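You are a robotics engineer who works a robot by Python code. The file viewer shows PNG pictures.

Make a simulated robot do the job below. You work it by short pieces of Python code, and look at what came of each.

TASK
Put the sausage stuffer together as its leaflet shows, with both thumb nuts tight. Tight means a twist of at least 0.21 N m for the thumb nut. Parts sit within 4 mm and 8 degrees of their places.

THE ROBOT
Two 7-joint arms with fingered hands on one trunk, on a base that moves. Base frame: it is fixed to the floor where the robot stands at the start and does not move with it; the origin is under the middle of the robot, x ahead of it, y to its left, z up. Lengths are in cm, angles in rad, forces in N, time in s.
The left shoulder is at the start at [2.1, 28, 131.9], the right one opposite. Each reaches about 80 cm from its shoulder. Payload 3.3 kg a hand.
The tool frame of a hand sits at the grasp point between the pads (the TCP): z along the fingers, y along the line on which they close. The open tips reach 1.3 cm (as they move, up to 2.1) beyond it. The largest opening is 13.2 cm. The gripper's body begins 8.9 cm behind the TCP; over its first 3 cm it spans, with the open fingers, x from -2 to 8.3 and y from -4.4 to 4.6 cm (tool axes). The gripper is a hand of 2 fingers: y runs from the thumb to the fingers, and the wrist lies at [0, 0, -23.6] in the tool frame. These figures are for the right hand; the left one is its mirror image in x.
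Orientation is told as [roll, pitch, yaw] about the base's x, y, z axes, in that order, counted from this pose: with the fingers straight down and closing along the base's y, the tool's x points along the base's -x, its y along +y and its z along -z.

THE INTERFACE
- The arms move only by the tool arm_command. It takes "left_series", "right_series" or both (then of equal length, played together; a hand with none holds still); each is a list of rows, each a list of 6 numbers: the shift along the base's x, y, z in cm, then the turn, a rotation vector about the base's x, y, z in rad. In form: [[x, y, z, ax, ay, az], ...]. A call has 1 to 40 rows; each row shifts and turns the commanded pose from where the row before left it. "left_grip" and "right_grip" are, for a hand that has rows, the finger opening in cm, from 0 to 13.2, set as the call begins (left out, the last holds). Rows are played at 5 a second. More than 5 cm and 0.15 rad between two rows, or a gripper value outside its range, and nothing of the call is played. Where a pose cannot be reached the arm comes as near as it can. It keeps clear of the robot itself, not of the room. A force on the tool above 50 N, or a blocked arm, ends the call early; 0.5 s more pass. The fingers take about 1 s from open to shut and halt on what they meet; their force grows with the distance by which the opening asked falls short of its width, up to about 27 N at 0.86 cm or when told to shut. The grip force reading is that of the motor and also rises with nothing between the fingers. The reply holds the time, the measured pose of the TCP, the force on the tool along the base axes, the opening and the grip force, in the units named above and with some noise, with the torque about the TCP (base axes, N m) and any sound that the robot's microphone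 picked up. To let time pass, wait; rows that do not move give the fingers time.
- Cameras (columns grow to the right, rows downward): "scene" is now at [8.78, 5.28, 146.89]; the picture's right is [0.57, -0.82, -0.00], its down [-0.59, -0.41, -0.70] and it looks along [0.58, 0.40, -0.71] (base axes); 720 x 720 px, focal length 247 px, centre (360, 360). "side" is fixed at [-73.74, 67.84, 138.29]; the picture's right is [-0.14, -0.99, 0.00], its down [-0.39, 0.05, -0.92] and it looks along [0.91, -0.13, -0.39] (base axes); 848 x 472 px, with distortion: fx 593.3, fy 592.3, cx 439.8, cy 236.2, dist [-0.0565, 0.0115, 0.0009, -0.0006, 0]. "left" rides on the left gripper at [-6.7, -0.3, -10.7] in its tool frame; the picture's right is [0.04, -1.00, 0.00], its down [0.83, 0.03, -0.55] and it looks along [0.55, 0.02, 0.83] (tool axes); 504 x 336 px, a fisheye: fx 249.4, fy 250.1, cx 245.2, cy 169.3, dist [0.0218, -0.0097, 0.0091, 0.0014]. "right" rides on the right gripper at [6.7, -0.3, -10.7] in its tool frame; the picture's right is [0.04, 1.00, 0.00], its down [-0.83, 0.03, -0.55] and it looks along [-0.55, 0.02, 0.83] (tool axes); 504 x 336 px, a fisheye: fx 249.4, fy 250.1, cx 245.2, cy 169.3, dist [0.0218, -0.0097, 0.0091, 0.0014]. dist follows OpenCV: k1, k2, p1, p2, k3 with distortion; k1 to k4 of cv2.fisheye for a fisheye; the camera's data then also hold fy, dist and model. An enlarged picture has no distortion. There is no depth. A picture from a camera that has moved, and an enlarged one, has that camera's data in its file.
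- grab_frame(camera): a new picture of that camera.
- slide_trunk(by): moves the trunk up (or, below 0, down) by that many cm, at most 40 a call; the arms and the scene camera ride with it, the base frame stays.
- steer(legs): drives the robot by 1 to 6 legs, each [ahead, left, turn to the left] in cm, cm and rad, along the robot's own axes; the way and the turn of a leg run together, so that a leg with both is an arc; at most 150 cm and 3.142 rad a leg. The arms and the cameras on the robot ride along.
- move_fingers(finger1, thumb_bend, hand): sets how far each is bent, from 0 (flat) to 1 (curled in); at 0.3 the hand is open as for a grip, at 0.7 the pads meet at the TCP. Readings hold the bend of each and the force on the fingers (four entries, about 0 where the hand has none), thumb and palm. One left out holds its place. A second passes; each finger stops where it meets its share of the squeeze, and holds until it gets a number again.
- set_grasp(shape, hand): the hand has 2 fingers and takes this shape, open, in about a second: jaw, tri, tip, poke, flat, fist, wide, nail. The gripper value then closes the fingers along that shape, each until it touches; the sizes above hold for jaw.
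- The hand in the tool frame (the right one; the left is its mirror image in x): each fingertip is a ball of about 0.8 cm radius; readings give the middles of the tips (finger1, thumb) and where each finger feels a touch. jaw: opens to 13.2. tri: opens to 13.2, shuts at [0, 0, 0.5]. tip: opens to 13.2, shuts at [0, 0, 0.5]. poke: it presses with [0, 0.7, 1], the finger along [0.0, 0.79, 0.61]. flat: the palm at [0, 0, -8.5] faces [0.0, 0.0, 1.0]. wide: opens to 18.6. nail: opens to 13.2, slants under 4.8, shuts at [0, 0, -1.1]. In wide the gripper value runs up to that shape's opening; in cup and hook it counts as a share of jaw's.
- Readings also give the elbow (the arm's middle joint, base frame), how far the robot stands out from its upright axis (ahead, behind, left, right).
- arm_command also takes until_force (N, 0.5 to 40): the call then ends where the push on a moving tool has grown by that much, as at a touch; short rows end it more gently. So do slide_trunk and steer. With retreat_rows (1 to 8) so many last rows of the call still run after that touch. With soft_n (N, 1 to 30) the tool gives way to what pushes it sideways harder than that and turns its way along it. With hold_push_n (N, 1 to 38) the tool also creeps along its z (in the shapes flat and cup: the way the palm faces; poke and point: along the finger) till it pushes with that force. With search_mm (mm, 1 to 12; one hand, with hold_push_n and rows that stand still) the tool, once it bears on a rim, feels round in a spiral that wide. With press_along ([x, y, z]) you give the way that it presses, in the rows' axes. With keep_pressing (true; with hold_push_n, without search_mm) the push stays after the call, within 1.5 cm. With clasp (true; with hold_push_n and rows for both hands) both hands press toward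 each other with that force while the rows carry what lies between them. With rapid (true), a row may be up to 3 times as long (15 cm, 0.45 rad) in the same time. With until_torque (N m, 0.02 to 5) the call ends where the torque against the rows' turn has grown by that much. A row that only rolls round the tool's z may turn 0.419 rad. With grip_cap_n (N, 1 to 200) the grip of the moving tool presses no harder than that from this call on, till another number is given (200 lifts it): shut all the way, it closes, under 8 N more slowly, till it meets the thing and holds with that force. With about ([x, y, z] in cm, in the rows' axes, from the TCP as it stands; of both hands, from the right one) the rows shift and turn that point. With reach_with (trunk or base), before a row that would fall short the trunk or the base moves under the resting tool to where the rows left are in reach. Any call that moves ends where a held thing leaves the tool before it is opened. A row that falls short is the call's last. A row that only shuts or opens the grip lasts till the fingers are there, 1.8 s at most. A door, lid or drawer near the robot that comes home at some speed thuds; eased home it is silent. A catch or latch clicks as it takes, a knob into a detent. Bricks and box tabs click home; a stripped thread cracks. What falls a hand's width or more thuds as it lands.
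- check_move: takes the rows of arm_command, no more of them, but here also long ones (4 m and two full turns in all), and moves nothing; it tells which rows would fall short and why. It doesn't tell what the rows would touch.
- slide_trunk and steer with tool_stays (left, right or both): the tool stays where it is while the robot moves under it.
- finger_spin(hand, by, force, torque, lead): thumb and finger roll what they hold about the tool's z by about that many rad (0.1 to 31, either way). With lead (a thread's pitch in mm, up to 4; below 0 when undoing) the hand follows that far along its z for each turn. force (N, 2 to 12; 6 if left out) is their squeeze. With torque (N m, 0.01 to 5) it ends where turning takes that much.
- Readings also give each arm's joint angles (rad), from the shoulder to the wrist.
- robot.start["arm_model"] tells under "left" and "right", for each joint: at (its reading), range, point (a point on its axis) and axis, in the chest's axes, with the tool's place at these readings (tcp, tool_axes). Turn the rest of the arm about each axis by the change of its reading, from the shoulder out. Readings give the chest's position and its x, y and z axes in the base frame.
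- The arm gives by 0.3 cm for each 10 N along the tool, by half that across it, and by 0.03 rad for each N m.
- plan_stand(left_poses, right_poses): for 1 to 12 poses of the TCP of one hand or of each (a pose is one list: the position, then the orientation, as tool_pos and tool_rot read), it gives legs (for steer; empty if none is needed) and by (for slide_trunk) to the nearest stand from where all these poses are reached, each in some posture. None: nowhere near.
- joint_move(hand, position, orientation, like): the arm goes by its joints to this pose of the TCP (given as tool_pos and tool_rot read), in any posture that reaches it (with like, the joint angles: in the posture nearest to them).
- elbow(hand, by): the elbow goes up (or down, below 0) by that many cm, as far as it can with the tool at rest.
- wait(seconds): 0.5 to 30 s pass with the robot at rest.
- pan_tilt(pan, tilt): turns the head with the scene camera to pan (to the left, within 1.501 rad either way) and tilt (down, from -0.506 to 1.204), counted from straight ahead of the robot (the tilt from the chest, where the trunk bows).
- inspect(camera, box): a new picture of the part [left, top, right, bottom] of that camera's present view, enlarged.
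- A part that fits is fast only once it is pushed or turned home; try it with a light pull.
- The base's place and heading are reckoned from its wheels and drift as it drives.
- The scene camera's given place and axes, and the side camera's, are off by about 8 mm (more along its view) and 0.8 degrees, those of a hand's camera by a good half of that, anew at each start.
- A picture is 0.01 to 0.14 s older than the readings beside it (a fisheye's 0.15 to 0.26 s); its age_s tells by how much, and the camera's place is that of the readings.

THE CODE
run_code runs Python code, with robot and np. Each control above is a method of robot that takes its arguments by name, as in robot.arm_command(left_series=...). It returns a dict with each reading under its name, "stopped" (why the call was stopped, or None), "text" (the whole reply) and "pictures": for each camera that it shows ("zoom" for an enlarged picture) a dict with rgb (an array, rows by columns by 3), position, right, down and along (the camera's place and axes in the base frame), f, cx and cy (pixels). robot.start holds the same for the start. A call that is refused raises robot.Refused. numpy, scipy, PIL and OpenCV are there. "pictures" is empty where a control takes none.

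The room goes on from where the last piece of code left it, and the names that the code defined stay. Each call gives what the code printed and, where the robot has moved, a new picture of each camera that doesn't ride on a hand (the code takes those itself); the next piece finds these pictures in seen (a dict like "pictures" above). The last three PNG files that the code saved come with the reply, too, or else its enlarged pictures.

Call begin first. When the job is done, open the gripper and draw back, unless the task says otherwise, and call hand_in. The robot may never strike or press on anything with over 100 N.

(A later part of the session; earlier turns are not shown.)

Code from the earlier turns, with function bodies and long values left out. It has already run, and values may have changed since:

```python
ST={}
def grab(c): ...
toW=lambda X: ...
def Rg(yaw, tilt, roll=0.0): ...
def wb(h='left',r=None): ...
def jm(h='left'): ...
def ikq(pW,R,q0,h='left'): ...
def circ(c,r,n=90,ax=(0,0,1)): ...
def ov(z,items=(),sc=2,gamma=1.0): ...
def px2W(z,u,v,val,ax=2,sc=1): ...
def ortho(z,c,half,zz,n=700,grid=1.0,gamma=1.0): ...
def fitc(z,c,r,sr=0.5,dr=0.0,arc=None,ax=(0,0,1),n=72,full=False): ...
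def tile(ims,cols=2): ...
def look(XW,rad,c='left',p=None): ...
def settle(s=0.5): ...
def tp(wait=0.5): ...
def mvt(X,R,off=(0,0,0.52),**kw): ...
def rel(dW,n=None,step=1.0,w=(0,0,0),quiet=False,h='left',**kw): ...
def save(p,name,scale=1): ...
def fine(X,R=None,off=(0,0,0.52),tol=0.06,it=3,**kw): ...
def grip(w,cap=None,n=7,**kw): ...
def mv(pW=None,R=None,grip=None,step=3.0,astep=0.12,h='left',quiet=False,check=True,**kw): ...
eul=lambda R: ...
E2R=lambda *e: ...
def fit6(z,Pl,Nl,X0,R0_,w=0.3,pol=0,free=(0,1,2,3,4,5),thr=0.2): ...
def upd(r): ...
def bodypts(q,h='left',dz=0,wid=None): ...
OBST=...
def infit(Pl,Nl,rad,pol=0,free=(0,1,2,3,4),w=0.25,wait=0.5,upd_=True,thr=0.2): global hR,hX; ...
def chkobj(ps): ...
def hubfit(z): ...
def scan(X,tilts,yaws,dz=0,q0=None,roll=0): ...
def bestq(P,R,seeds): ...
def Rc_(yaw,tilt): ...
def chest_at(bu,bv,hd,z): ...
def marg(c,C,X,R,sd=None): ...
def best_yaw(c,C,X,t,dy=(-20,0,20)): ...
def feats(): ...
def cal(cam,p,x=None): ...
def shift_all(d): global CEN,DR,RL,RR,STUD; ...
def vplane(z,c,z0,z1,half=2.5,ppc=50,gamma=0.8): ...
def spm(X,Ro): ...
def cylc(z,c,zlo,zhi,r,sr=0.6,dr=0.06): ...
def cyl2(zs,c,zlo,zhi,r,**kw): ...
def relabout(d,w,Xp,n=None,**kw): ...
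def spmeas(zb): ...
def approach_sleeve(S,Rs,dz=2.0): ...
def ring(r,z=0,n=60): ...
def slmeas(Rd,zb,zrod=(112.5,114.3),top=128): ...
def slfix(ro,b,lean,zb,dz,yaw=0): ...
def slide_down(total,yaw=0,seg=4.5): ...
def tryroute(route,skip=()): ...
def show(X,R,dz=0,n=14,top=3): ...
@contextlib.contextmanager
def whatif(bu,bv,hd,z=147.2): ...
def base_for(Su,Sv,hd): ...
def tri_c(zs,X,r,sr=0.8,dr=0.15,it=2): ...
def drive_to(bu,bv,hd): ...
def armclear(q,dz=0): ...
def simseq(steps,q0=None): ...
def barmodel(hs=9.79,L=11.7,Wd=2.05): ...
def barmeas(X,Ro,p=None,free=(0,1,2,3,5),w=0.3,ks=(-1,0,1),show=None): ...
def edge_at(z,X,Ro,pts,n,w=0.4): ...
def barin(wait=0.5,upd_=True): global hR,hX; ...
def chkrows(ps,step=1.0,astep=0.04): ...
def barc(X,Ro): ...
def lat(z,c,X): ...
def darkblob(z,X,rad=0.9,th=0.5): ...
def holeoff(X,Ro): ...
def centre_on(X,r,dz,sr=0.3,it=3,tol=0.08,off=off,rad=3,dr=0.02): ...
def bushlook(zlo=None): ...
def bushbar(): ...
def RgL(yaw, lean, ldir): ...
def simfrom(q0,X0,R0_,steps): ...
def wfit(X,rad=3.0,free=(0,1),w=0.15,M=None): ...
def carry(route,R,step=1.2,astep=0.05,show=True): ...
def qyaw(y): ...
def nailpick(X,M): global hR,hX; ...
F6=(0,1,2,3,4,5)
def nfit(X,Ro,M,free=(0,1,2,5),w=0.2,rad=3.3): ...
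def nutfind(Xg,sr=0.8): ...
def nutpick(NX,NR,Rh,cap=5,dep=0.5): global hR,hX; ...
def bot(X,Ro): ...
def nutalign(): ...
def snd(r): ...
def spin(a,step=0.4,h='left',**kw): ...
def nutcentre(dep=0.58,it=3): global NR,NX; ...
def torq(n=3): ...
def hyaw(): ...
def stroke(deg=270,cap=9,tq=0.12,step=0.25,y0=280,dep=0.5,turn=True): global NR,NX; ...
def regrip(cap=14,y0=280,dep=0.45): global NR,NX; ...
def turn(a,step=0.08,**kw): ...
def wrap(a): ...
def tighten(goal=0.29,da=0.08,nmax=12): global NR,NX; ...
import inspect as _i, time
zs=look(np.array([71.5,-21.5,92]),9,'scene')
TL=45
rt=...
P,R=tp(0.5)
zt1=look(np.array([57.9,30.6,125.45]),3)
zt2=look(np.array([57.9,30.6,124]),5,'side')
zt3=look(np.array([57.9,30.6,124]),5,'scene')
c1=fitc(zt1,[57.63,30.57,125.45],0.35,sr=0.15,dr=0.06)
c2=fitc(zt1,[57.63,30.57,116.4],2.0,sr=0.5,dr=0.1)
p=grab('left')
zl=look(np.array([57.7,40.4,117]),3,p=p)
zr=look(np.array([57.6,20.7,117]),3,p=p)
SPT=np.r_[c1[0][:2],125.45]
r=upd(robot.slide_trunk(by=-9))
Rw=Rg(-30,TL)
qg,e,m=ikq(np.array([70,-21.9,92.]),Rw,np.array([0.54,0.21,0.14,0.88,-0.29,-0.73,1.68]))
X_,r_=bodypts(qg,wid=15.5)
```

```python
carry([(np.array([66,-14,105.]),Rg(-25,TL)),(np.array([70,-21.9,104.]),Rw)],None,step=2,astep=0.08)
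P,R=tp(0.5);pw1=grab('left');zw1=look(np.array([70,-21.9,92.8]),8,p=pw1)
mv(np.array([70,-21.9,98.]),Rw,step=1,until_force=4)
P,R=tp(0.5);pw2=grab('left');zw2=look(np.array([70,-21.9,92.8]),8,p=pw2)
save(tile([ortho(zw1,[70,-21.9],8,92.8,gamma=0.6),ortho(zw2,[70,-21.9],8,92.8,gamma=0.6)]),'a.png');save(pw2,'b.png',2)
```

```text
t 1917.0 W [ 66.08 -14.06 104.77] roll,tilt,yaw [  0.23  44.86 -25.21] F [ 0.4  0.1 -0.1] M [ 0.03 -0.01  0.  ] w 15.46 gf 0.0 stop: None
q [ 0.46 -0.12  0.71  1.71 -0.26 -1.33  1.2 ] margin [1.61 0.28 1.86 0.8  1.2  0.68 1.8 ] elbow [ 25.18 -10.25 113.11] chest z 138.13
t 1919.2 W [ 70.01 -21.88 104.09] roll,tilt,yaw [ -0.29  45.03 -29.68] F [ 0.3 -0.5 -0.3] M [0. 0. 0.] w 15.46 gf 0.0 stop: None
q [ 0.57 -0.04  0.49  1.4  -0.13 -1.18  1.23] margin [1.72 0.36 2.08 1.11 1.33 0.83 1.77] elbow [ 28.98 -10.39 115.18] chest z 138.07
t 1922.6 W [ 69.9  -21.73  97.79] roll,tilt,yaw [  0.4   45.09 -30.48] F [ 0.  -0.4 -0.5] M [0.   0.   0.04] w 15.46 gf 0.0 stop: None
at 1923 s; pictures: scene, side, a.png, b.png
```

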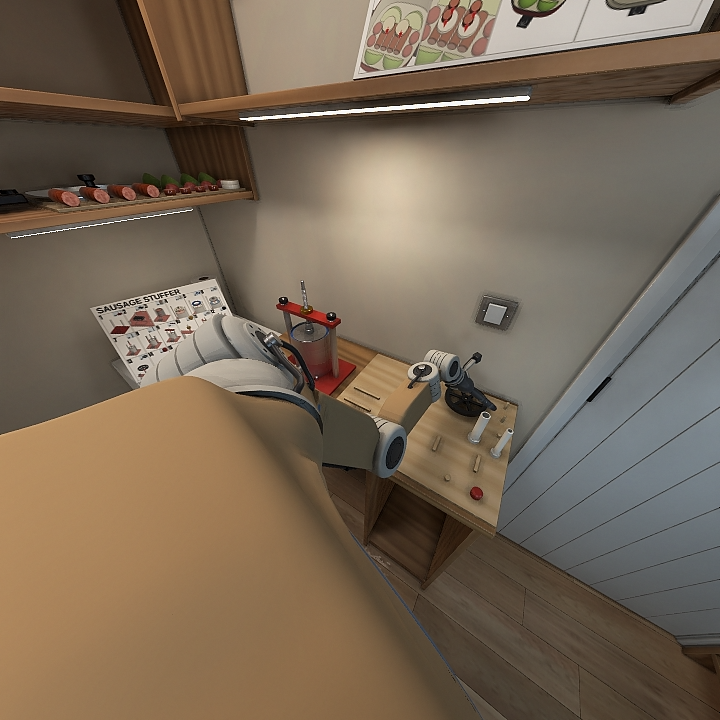

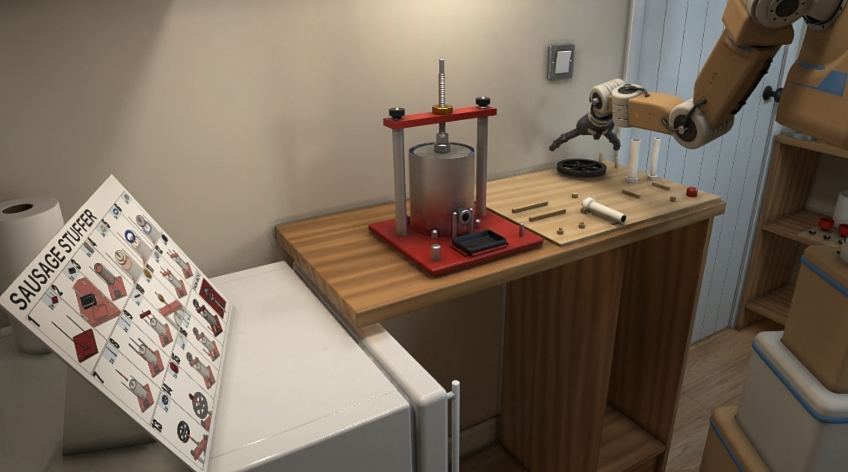

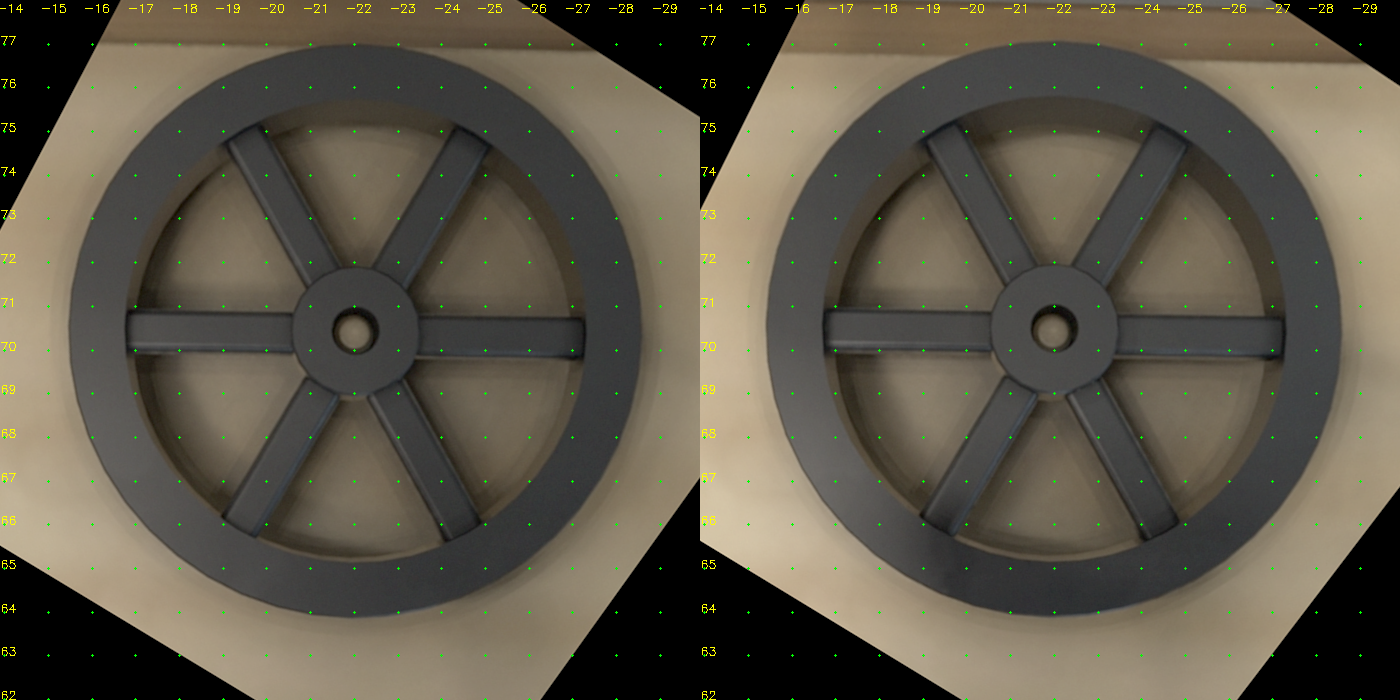

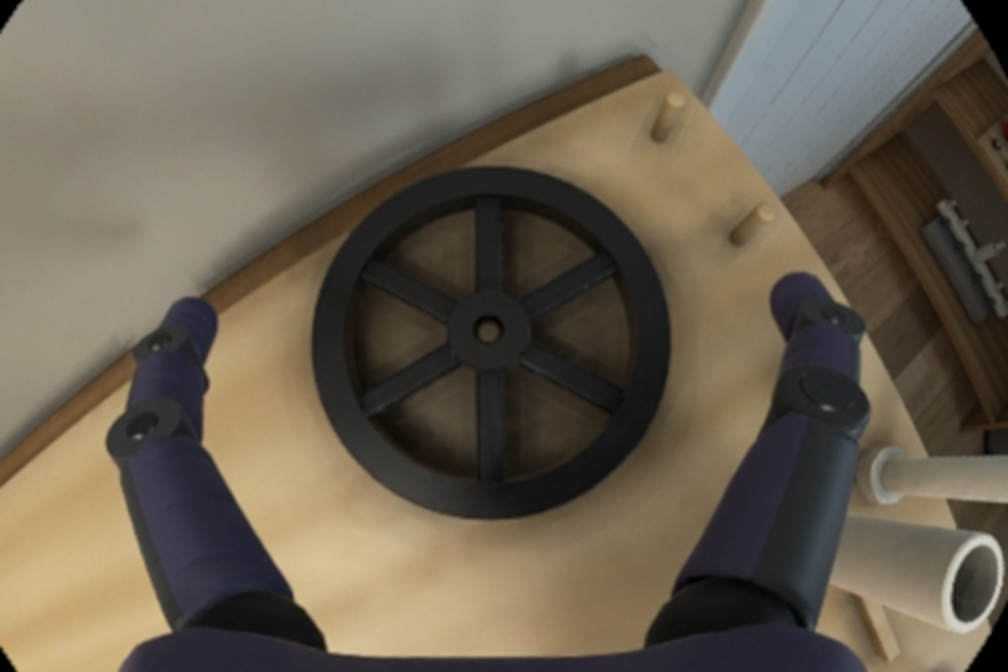

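```python
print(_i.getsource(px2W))
Xw,rw=tri_c([zw1,zw2],[70.45,-22.0,92.9],6.5,sr=0.3,dr=0.1)
for zz in (92.6,92.8,93.0,93.2):
    print(zz,[ (fitc(z,[70.45,-22.0,zz],6.5,sr=0.25,dr=0.15,n=120)) for z in (zw1,zw2)])
for px in [(587,612),(590,512),(592,424)]: print(px2W(zs,px,90.72) if True else '')
zsd=look(np.array([70.45,-22,92.3]),8,'side')
save(vplane(zsd,[70.45,-22.0],89.5,95,half=7.5,ppc=70,gamma=0.6),'a.png')
```

```text
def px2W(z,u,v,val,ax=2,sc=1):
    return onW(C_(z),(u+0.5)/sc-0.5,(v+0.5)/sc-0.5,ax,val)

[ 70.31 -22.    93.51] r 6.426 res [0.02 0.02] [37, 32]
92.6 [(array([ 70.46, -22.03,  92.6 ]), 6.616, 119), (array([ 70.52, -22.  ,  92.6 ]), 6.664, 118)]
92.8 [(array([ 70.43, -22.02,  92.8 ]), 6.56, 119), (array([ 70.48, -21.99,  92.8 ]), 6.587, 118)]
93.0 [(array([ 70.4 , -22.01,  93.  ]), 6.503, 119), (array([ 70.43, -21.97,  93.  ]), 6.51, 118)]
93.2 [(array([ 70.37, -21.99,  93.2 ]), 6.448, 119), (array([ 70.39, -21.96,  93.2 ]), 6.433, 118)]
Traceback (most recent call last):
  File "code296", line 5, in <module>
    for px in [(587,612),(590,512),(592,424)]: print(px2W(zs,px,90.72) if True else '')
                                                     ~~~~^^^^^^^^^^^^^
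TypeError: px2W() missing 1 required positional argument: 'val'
at 1923 s; pictures: none, as the robot has not moved
```

```python
for px in [(587,612),(590,512),(592,424)]: print(px2W(zs,px[0],px[1],90.72))
zsd=look(np.array([70.45,-22,92.3]),8,'side')
save(vplane(zsd,[70.45,-22.0],88,96,half=7.5,ppc=70,gamma=0.6),'a.png')
def ring(r,n,z=0,sg=1):
    a=np.linspace(0,2*np.pi,n,endpoint=False);N=np.c_[np.cos(a),np.sin(a),0*a];return N*r+[0,0,z],N*sg
WP=[];WN=[]
for r_,n_,sg in ((6.5,90,1),(5.22,60,-1),(1.45,30,1),(0.53,18,-1)):
    p_,nn=ring(r_,n_,0,sg);WP.append(p_);WN.append(nn)
for k in range(6):
    Rk=E2R(0,0,60*k)
    for s in (1,-1):
        t=np.linspace(2.0,4.6,5);WP.append(np.c_[t,0*t+0.49*s,0*t-0.45]@Rk.T);WN.append(np.tile(Rk@[0,s,0],(5,1)))
WP=np.vstack(WP);WN=np.vstack(WN)
WX,WR,n=fit6(zw2,WP,WN,[70.43,-21.97,93.0],E2R(0,0,89),w=0.25,free=(0,1,2,5),thr=0.1);print(WX,eul(WR),n,len(WP))
save(ov(zw2,[WP@WR.T+WX],sc=2,gamma=0.6),'b.png')
```

```text
[ 61.8  -33.59  90.72]
[ 68.05 -33.64  90.72]
[ 74.15 -33.65  90.72]
[ 70.42 -21.98  93.05] [ 0.    0.   88.94] 229 258
at 1923 s; pictures: a.png, b.png
```

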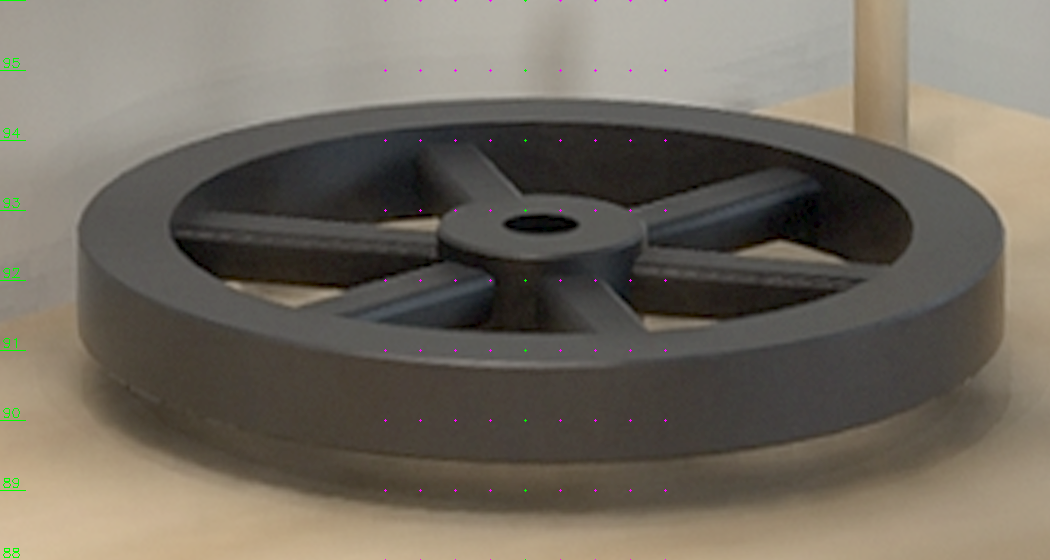

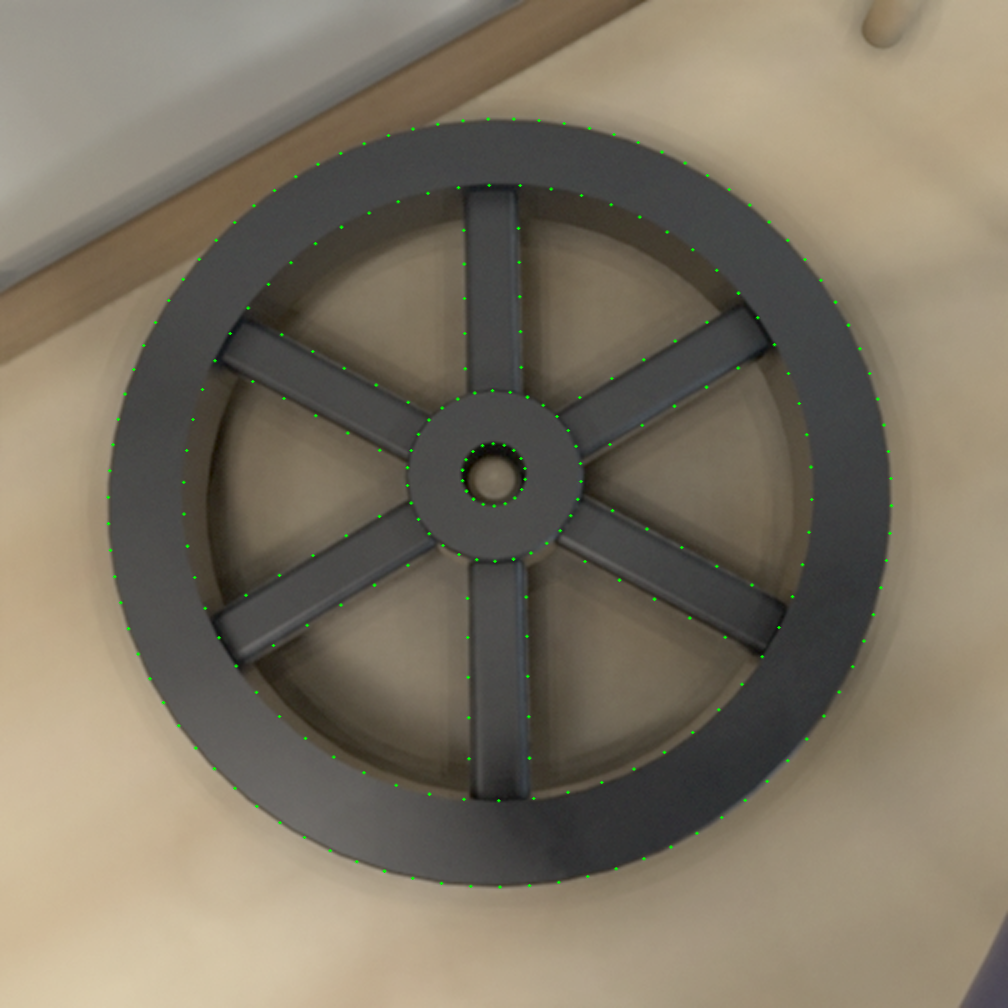

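```python
r=grip(12.9,n=5);ft=np.array(r['left_fingertips']);
for i in range(3): ft=np.vstack([ft,settle(0.5)['left_fingertips']])
offw=np.array([0,0,ft[:,2].mean()]);print(offw)
grip(14.8,n=5)
Gw=np.array([70.42,-21.98,92.3])
mvt(Gw+[0,0,2.2],Rw,off=offw,step=0.7,until_force=3)
P,R=fine(Gw+[0,0,2.2],Rw,off=offw)
z=look(WX,9);WX,WR,n=fit6(z,WP,WN,WX,WR,w=0.25,free=(0,1,2,5),thr=0.1);print(WX,eul(WR),n,'pads',P+R@offw)
save(grab('left'),'b.png',2)
```

```text
t 1924.9 W [ 70.02 -21.85  97.81] roll,tilt,yaw [  0.34  45.09 -30.19] F [-0.3  0.  -0.7] M [ 0.01 -0.   -0.02] w 12.94 gf 0.1 stop: None
  fingers [0.1, 0.1, 0.1, 0.1, 0.0, 0.1] [[-0.01, 7.27, 0.52], [-0.01, -7.3, 0.53]]
[0.   0.   0.53]
t 1928.2 W [ 70.02 -21.85  97.82] roll,tilt,yaw [  0.34  45.09 -30.19] F [ 0.2 -0.3  0.1] M [0.   0.01 0.  ] w 14.58 gf 0.1 stop: None
  fingers [0.0, 0.0, 0.0, 0.1, 0.0, 0.0] [[-0.06, 8.22, 0.17], [0.03, -8.28, 0.05]]
t 1929.9 W [ 69.95 -21.69  94.98] roll,tilt,yaw [  0.34  45.09 -30.08] F [-0.1  0.   0.5] M [-0.   -0.01  0.04] w 14.58 gf 0.0 stop: None
[ 70.52 -21.95  92.99] [ 0.    0.   88.98] 214 pads [ 70.43 -21.93  94.48]
at 1930 s; pictures: scene, side, b.png
```

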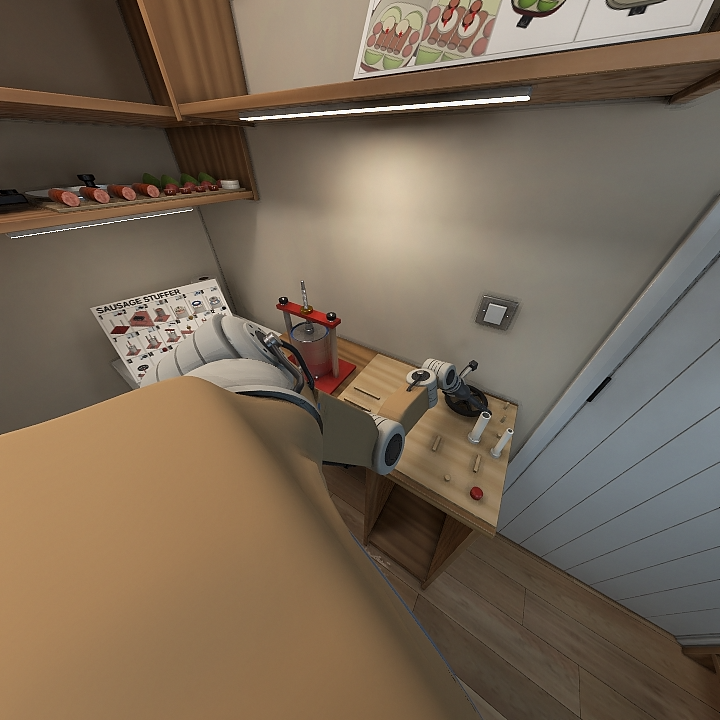

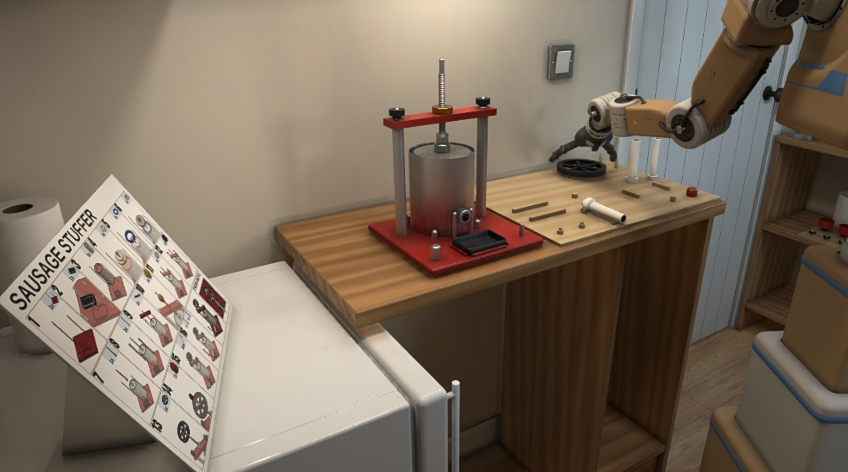

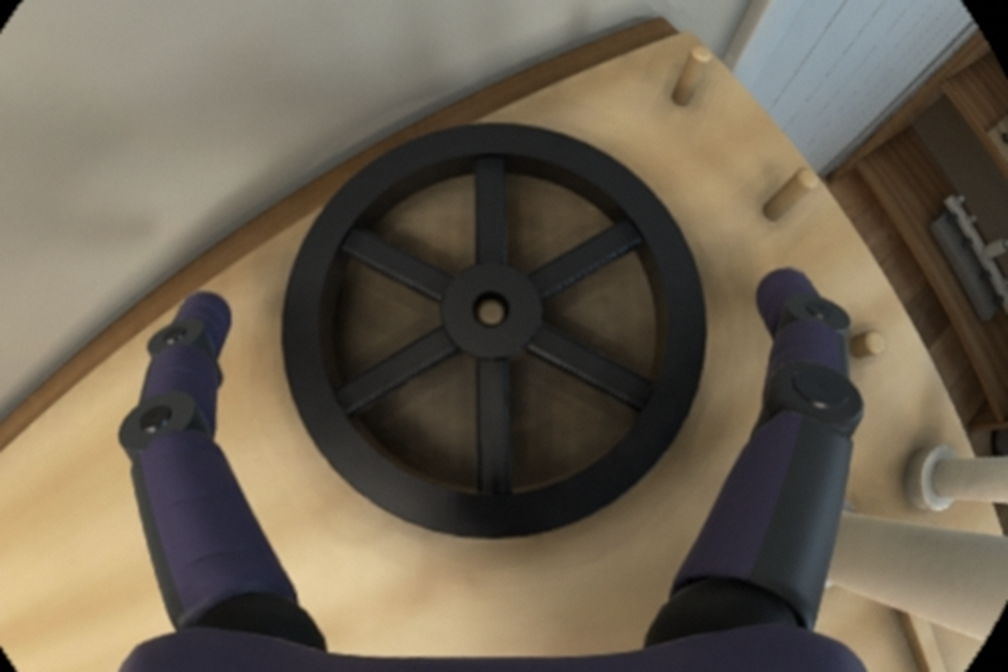

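```python
r=rel([0.07,0,-2.15],step=0.4,until_force=3)
for i in range(3):
    P,R=tp(0.5);z=look(WX,9);WX,WR,n=fit6(z,WP,WN,WX,WR,w=0.25,free=(0,1,2,5),thr=0.1)
    d=WX-[0,0,0.68]-(P+R@offw);print(WX,n,'d',d)
    if np.abs(d).max()<0.08 or i==2: break
    rel(d,step=0.3,until_force=3,quiet=True)
f0=np.mean([toW(settle(0.5)['left_ft_force']) for i in range(3)],0);print('free',f0)
r=grip(0.0,cap=15,n=8);print(r['left_touch'])
P,R=tp(0.5);z=look(WX,9);WX,WR,n=fit6(z,WP,WN,WX,WR,w=0.25,thr=0.1);print(WX,eul(WR),n)
hX=R.T@(WX-P);hR=R.T@WR;print(hX)
save(grab('left'),'b.png',2);save(look(WX,9,'side'),'a.png')
```

```text
t 1932.2 W [ 70.03 -21.77  92.78] roll,tilt,yaw [  0.34  45.03 -30.14] F [-0.3  0.1 -0.1] M [ 0.01 -0.    0.01] w 14.58 gf 0.0 stop: None
[ 70.22 -22.01  92.88] 218 d [ 0.01  0.03 -0.05]
free [ 0.11  0.32 -0.17]
t 1937.0 W [ 70.01 -21.87  92.8 ] roll,tilt,yaw [  0.4   45.03 -30.25] F [-0.4 -1.1  2.7] M [ 0.04 -0.01  0.01] w 12.58 gf 15.7 stop: None
  fingers [14.5, 0.0, 0.0, 0.0, 14.6, 0.1] [[-0.01, 6.94, 0.63], [-0.03, -6.97, 0.65]]
[[0.21, 6.54, 0.11], [0.01, -6.38, -0.08]]
[ 70.44 -22.09  92.93] [ 0.2   0.65 89.45] 211
[-0.38  0.05  0.17]
at 1938 s; pictures: scene, side, b.png, a.png
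```

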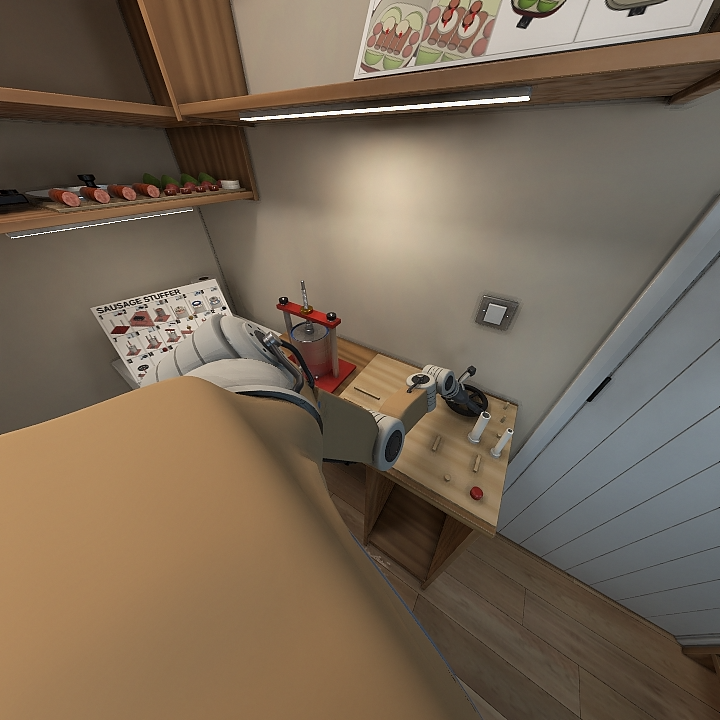

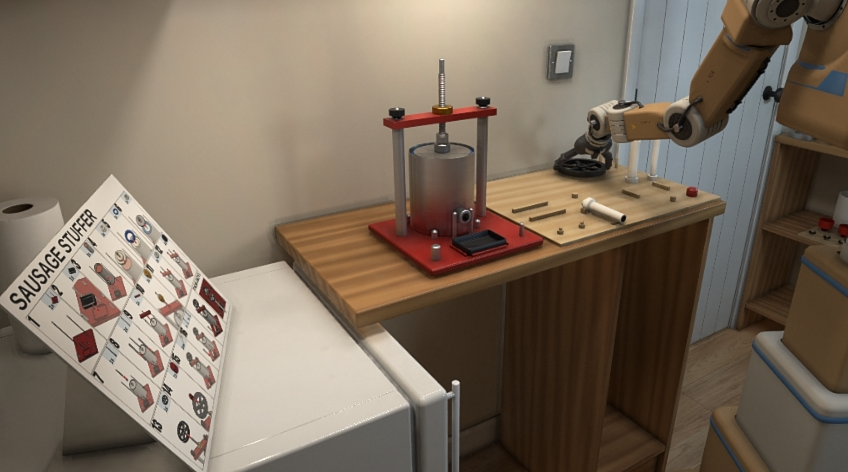

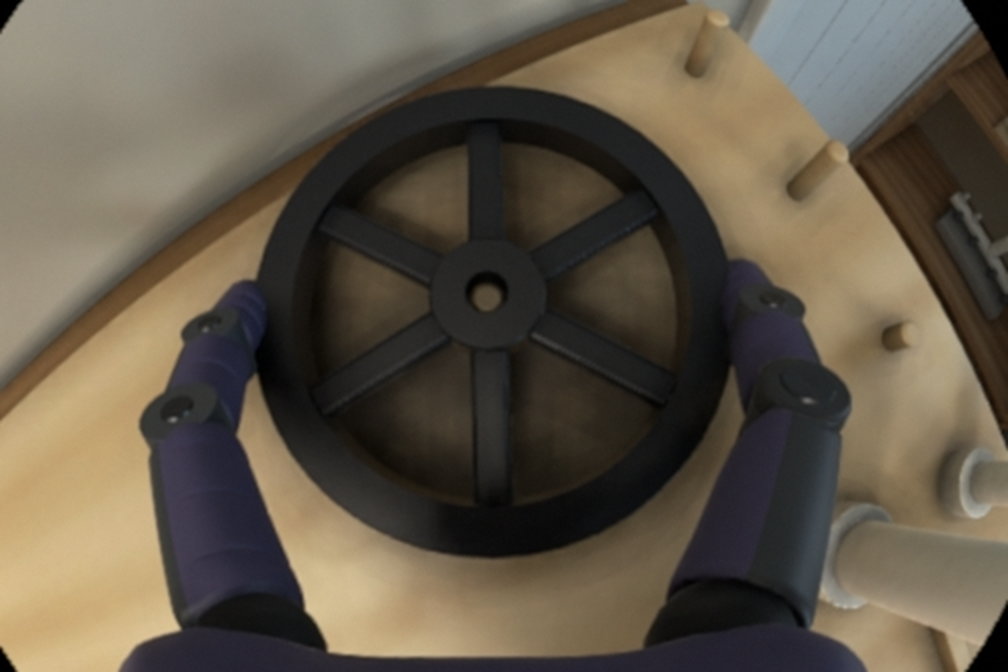

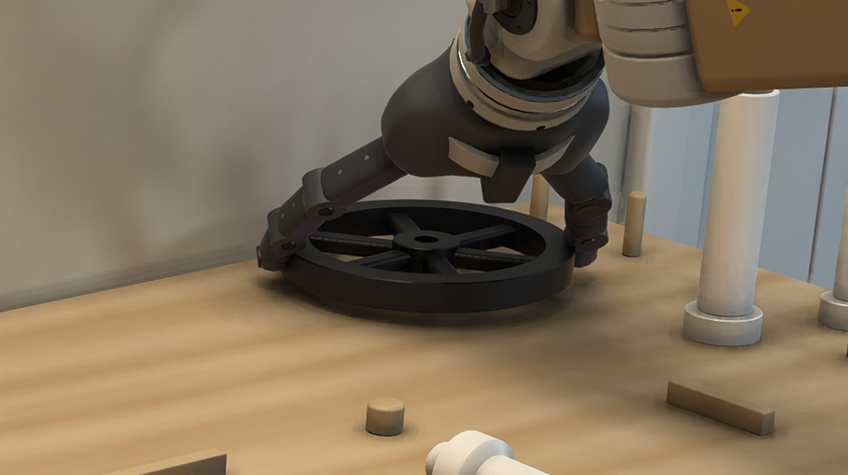

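```python
r=rel([0,0,0.8],step=0.1)
z,X,Ro=infit(WP,WN,9,free=F6,thr=0.1)
r=rel([0,0,1.2],step=0.15)
z,X,Ro=infit(WP,WN,9,free=F6,thr=0.1)
settle(2);z,X,Ro=infit(WP,WN,9,free=F6,thr=0.1)
print(np.mean([toW(settle(0.5)['left_ft_force']) for i in range(3)],0))
save(ov(z,[WP@Ro.T+X],sc=1.6,gamma=0.6),'b.png');save(look(X,9,'side'),'a.png')
```

```text
t 1939.6 W [ 70.25 -21.66  93.57] roll,tilt,yaw [  0.23  45.03 -30.19] F [-0.5 -0.2 -0.6] M [ 0.02 -0.01  0.  ] w 12.58 gf 15.4 stop: None
1940.1 obj [ 70.33 -21.73  93.46] [ 0.61  0.74 89.6 ] 217 / 258 in hand [-0.33  0.06  0.22] F [ 0.8  0.8 -1.4] [[0.08, 6.66, 0.04], [0.01, -6.46, -0.09]]
t 1941.9 W [ 70.11 -21.78  94.77] roll,tilt,yaw [  0.29  45.03 -30.19] F [ 0.2 -0.3 -1.2] M [-0.02 -0.06 -0.03] w 12.57 gf 14.6 stop: None
1942.4 obj [ 70.44 -21.92  94.77] [ 0.84  0.88 89.53] 231 / 258 in hand [-0.31  0.07  0.24] F [-0.5  0.  -1.5] [[0.07, 6.59, 0.09], [0.09, -6.37, -0.04]]
1944.9 obj [ 70.45 -21.91  94.77] [ 0.87  0.88 89.55] 228 / 258 in hand [-0.31  0.07  0.24] F [-0.3  0.1 -0.3] [[-0.04, 6.55, 0.1], [0.05, -6.39, -0.12]]
[ 0.21  0.05 -0.87]
at 1946 s; pictures: scene, side, b.png, a.png
```

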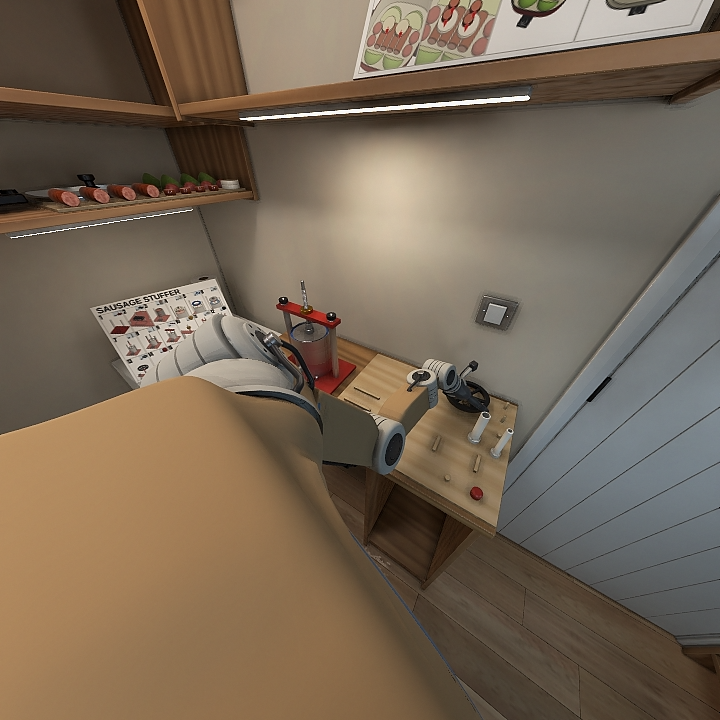

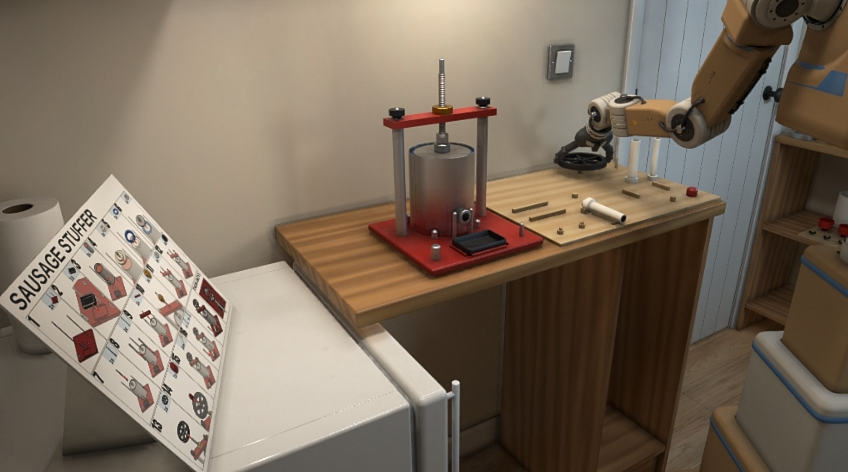

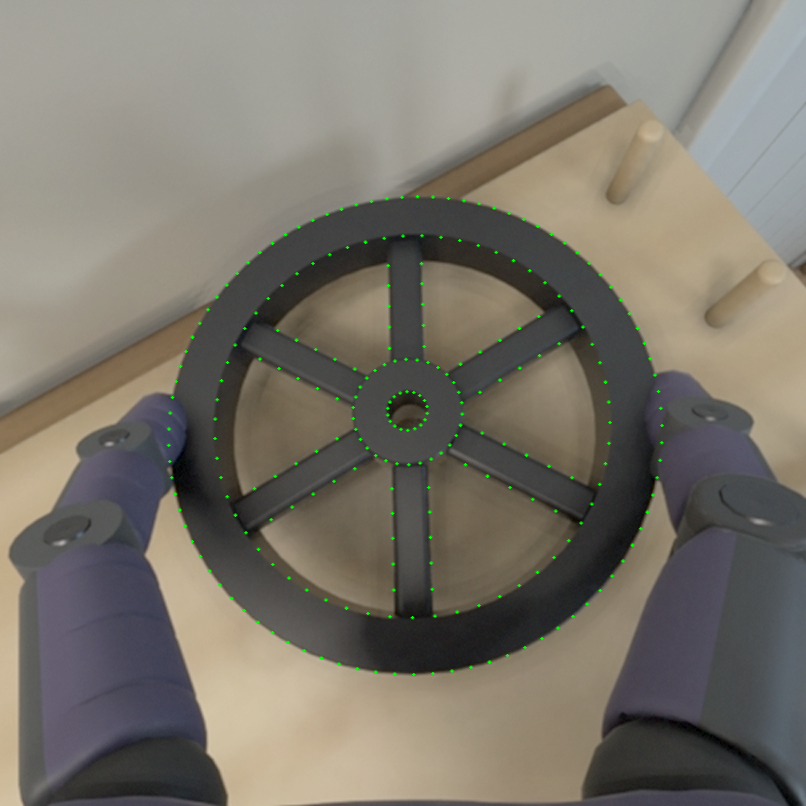

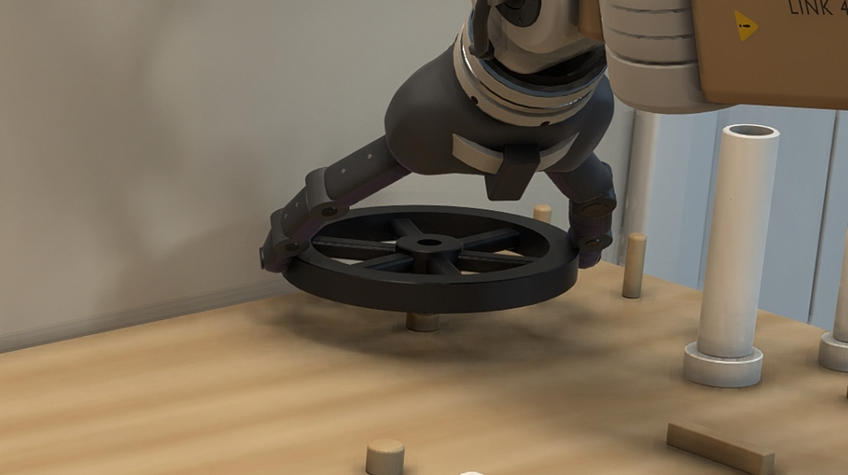

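```python
rel([0,0,1.2],step=0.4)
carry([(np.array([67,-12,96.]),Rg(-25,TL))],None,step=0.9,astep=0.03)
z,X,Ro=infit(WP,WN,9,free=F6,thr=0.1)
carry([(np.array([64,-5,100.]),Rg(-12,TL))],None,step=0.9,astep=0.03)
z,X,Ro=infit(WP,WN,9,free=F6,thr=0.1)
```

```text
t 1947.5 W [ 70.15 -21.71  95.91] roll,tilt,yaw [  0.34  45.09 -30.14] F [ 0.1  0.4 -1. ] M [-0.01  0.03 -0.01] w 12.57 gf 15.4 stop: None
t 1950.3 W [ 67.06 -12.02  95.94] roll,tilt,yaw [ -0.57  44.92 -25.1 ] F [ 0.1  0.2 -1.5] M [0.01 0.02 0.  ] w 12.57 gf 15.4 stop: None
q [ 0.39 -0.04  0.78  1.42 -0.39 -1.02  1.25] margin [1.54 0.36 1.79 1.09 1.08 0.98 1.75] elbow [ 25.34  -6.81 112.32] chest z 138.2
1950.8 obj [ 67.39 -12.16  95.92] [ 1.19  1.41 94.28] 213 / 258 in hand [-0.31  0.07  0.25] F [ 0.4 -0.1 -0.9] [[0.06, 6.61, 0.06], [0.03, -6.43, -0.13]]
t 1952.2 W [66.05 -9.84 97.5 ] roll,tilt,yaw [ -0.23  44.86 -20.74] F [-0.  -0.5 -0.4] M [-0.03  0.   -0.03] w 8.91 gf 0.1 stop: stopped in row 5 (left hand): the held thing left the tool; the commanded pose is now the measured one
Traceback (most recent call last):
  File "code301", line 4, in <module>
    carry([(np.array([64,-5,100.]),Rg(-12,TL))],None,step=0.9,astep=0.03)
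    ~~~~~^^^^^^^^^^^^^^^^^^^^^^^^^^^^^^^^^^^^^^^^^^^^^^^^^^^^^^^^^^^^^^^^
  File "code203", line 5, in carry
    mv(np.array(X,float),Rn,step=step,astep=astep)
    ~~^^^^^^^^^^^^^^^^^^^^^^^^^^^^^^^^^^^^^^^^^^^^
  File "code42", line 13, in mv
    if r['stopped'] and 'until_force' not in kw: raise Short(r['stopped'])
                                                 ^^^^^^^^^^^^^^^^^^^^^^^^^
Short: stopped in row 5 (left hand): the held thing left the tool; the commanded pose is now the measured one
at 1953 s; pictures: scene, side, 3971_zoom.png
```

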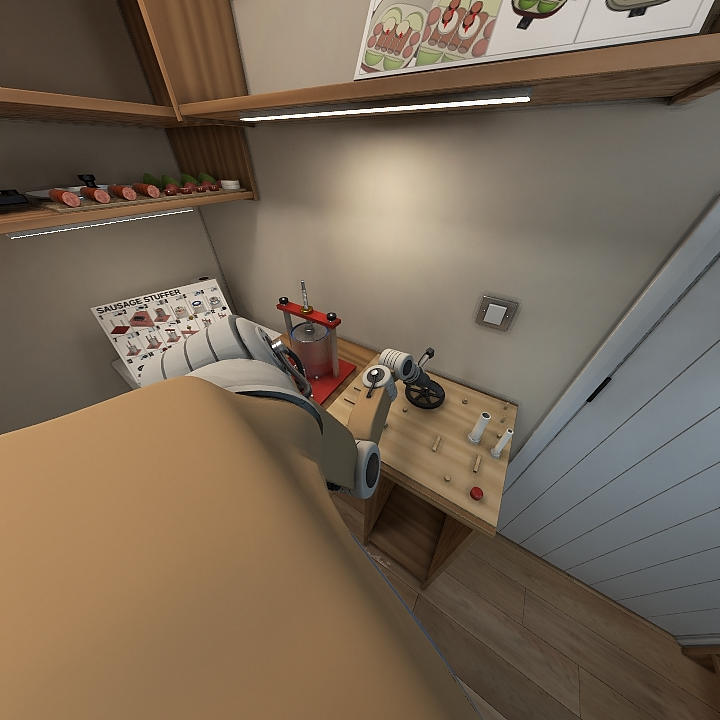

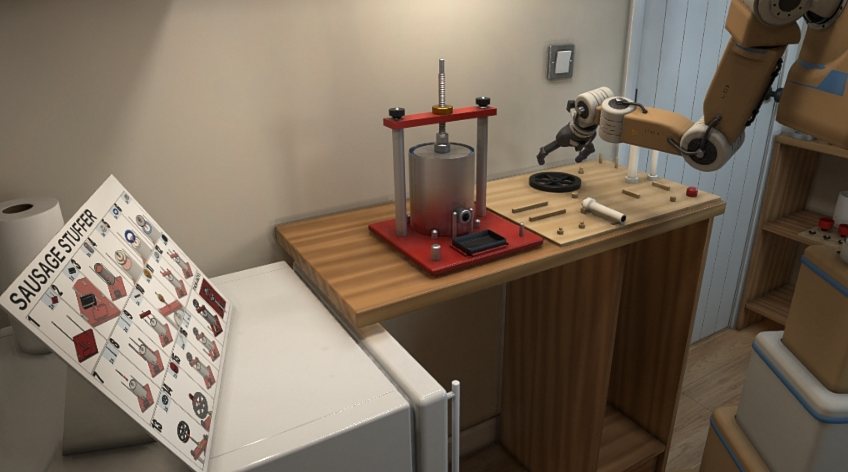

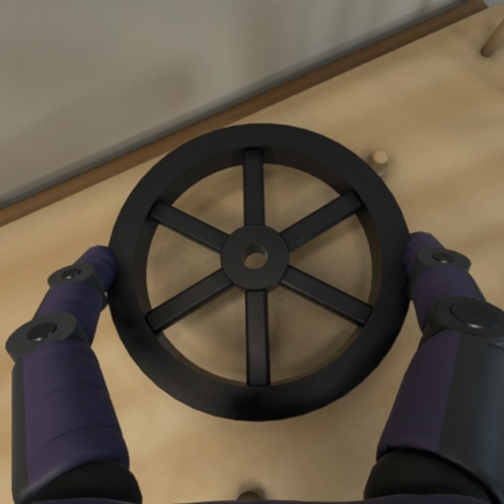

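```python
try: rel([0,0,0.5])
except Exception as e: print(e)
grip(15.5,cap=200)
print(ST['text'] if 'text' in ST else '')
P,R=tp(0.5);p=grab('left');z=look(np.array([67,-11.5,92.2]),9,p=p)
zsd=look(np.array([67,-11.5,91.5]),9,'side')
save(tile([ortho(z,[67,-11.5],9,92.2,gamma=0.6),ortho(look(np.array([67,-11.5,91.5]),9,'scene'),[67,-11.5],9,92.2,gamma=0.6)]),'a.png');save(ov(zsd,[],sc=1.5,gamma=0.6),'b.png')
```

```text
t 1955.3 W [66.08 -9.85 98.04] roll,tilt,yaw [ -0.23  44.81 -20.74] F [0.2 0.  0.4] M [-0.03  0.01  0.  ] w 0.5 gf 0.1 stop: None
t 1958.0 W [66.09 -9.84 98.04] roll,tilt,yaw [ -0.23  45.03 -20.86] F [-0.4  1.1 -0.2] M [-0.01  0.01  0.03] w 15.31 gf 0.0 stop: None
  fingers [0.0, 0.0, 0.0, 0.0, 0.0, 0.0] [[-0.05, 8.52, -0.07], [-0.02, -8.55, -0.17]]
t: 1958.0
left_tool_pos: [64.29, 18.22, 98.04]
left_tool_rot: [-0.004, -0.786, 0.06]
left_ft_force: [-0.8, 0.8, -0.2]
left_mean force: [0.0, -0.07, 0.18]
left_moment: [-0.01, 0.01, 0.03]
left_width: 15.31
left_grasp_force: 0.0
left_shape: wide
left_bend: [0.2, 0.14]
left_finger forces: [0.0, 0.0, 0.0, 0.0, 0.0, 0.0]
left_fingertips: [[-0.05, 8.52, -0.07], [-0.02, -8.55, -0.17]]
left_joint angles: [0.358, -0.068, 0.794, 1.566, -0.361, -1.103, 1.279]
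left_elbow: [24.88, 3.13, 111.52]
right_tool_pos: [36.11, -59.44, 113.71]
right_tool_rot: [0.002, -0.297, -0.11]
right_ft_force: [0.5, -0.1, 0.1]
right_mean force: [-0.07, 0.0, -0.1]
right_moment: [0.0, 0.01, 0.0]
right_width: 13.18
right_grasp_force: 0.0
right_shape: jaw
right_bend: [0.3, 0.3]
right_finger forces: [0.1, 0.0, 0.0, 0.0, 0.0, 0.1]
right_fingertips: [[0.02, 7.36, 0.57], [0.03, -7.38, 0.49]]
right_joint angles: [1.951, 1.052, -1.759, 2.487, -1.463, -0.07, 1.417]
right_elbow: [18.79, -76.54, 143.91]
left joints allow a turn about the tool's z of: [6.283, -1.047]
trunk travel left (down, up): [-66.4, 9.7]
robot x, y, heading: [7.47, -22.87, -0.122]
stands out: [53.9, 29.3, 57.2, 58.3]
chest position: [7.93, -23.21, 138.21]
chest axes: [[0.9927, -0.1209, -0.0044], [0.1209, 0.9927, 0.0004], [0.0043, -0.0009, 1.0]]
head pan, tilt: [1.101, 0.702]
at 1959 s; pictures: scene, side, a.png, b.png
```

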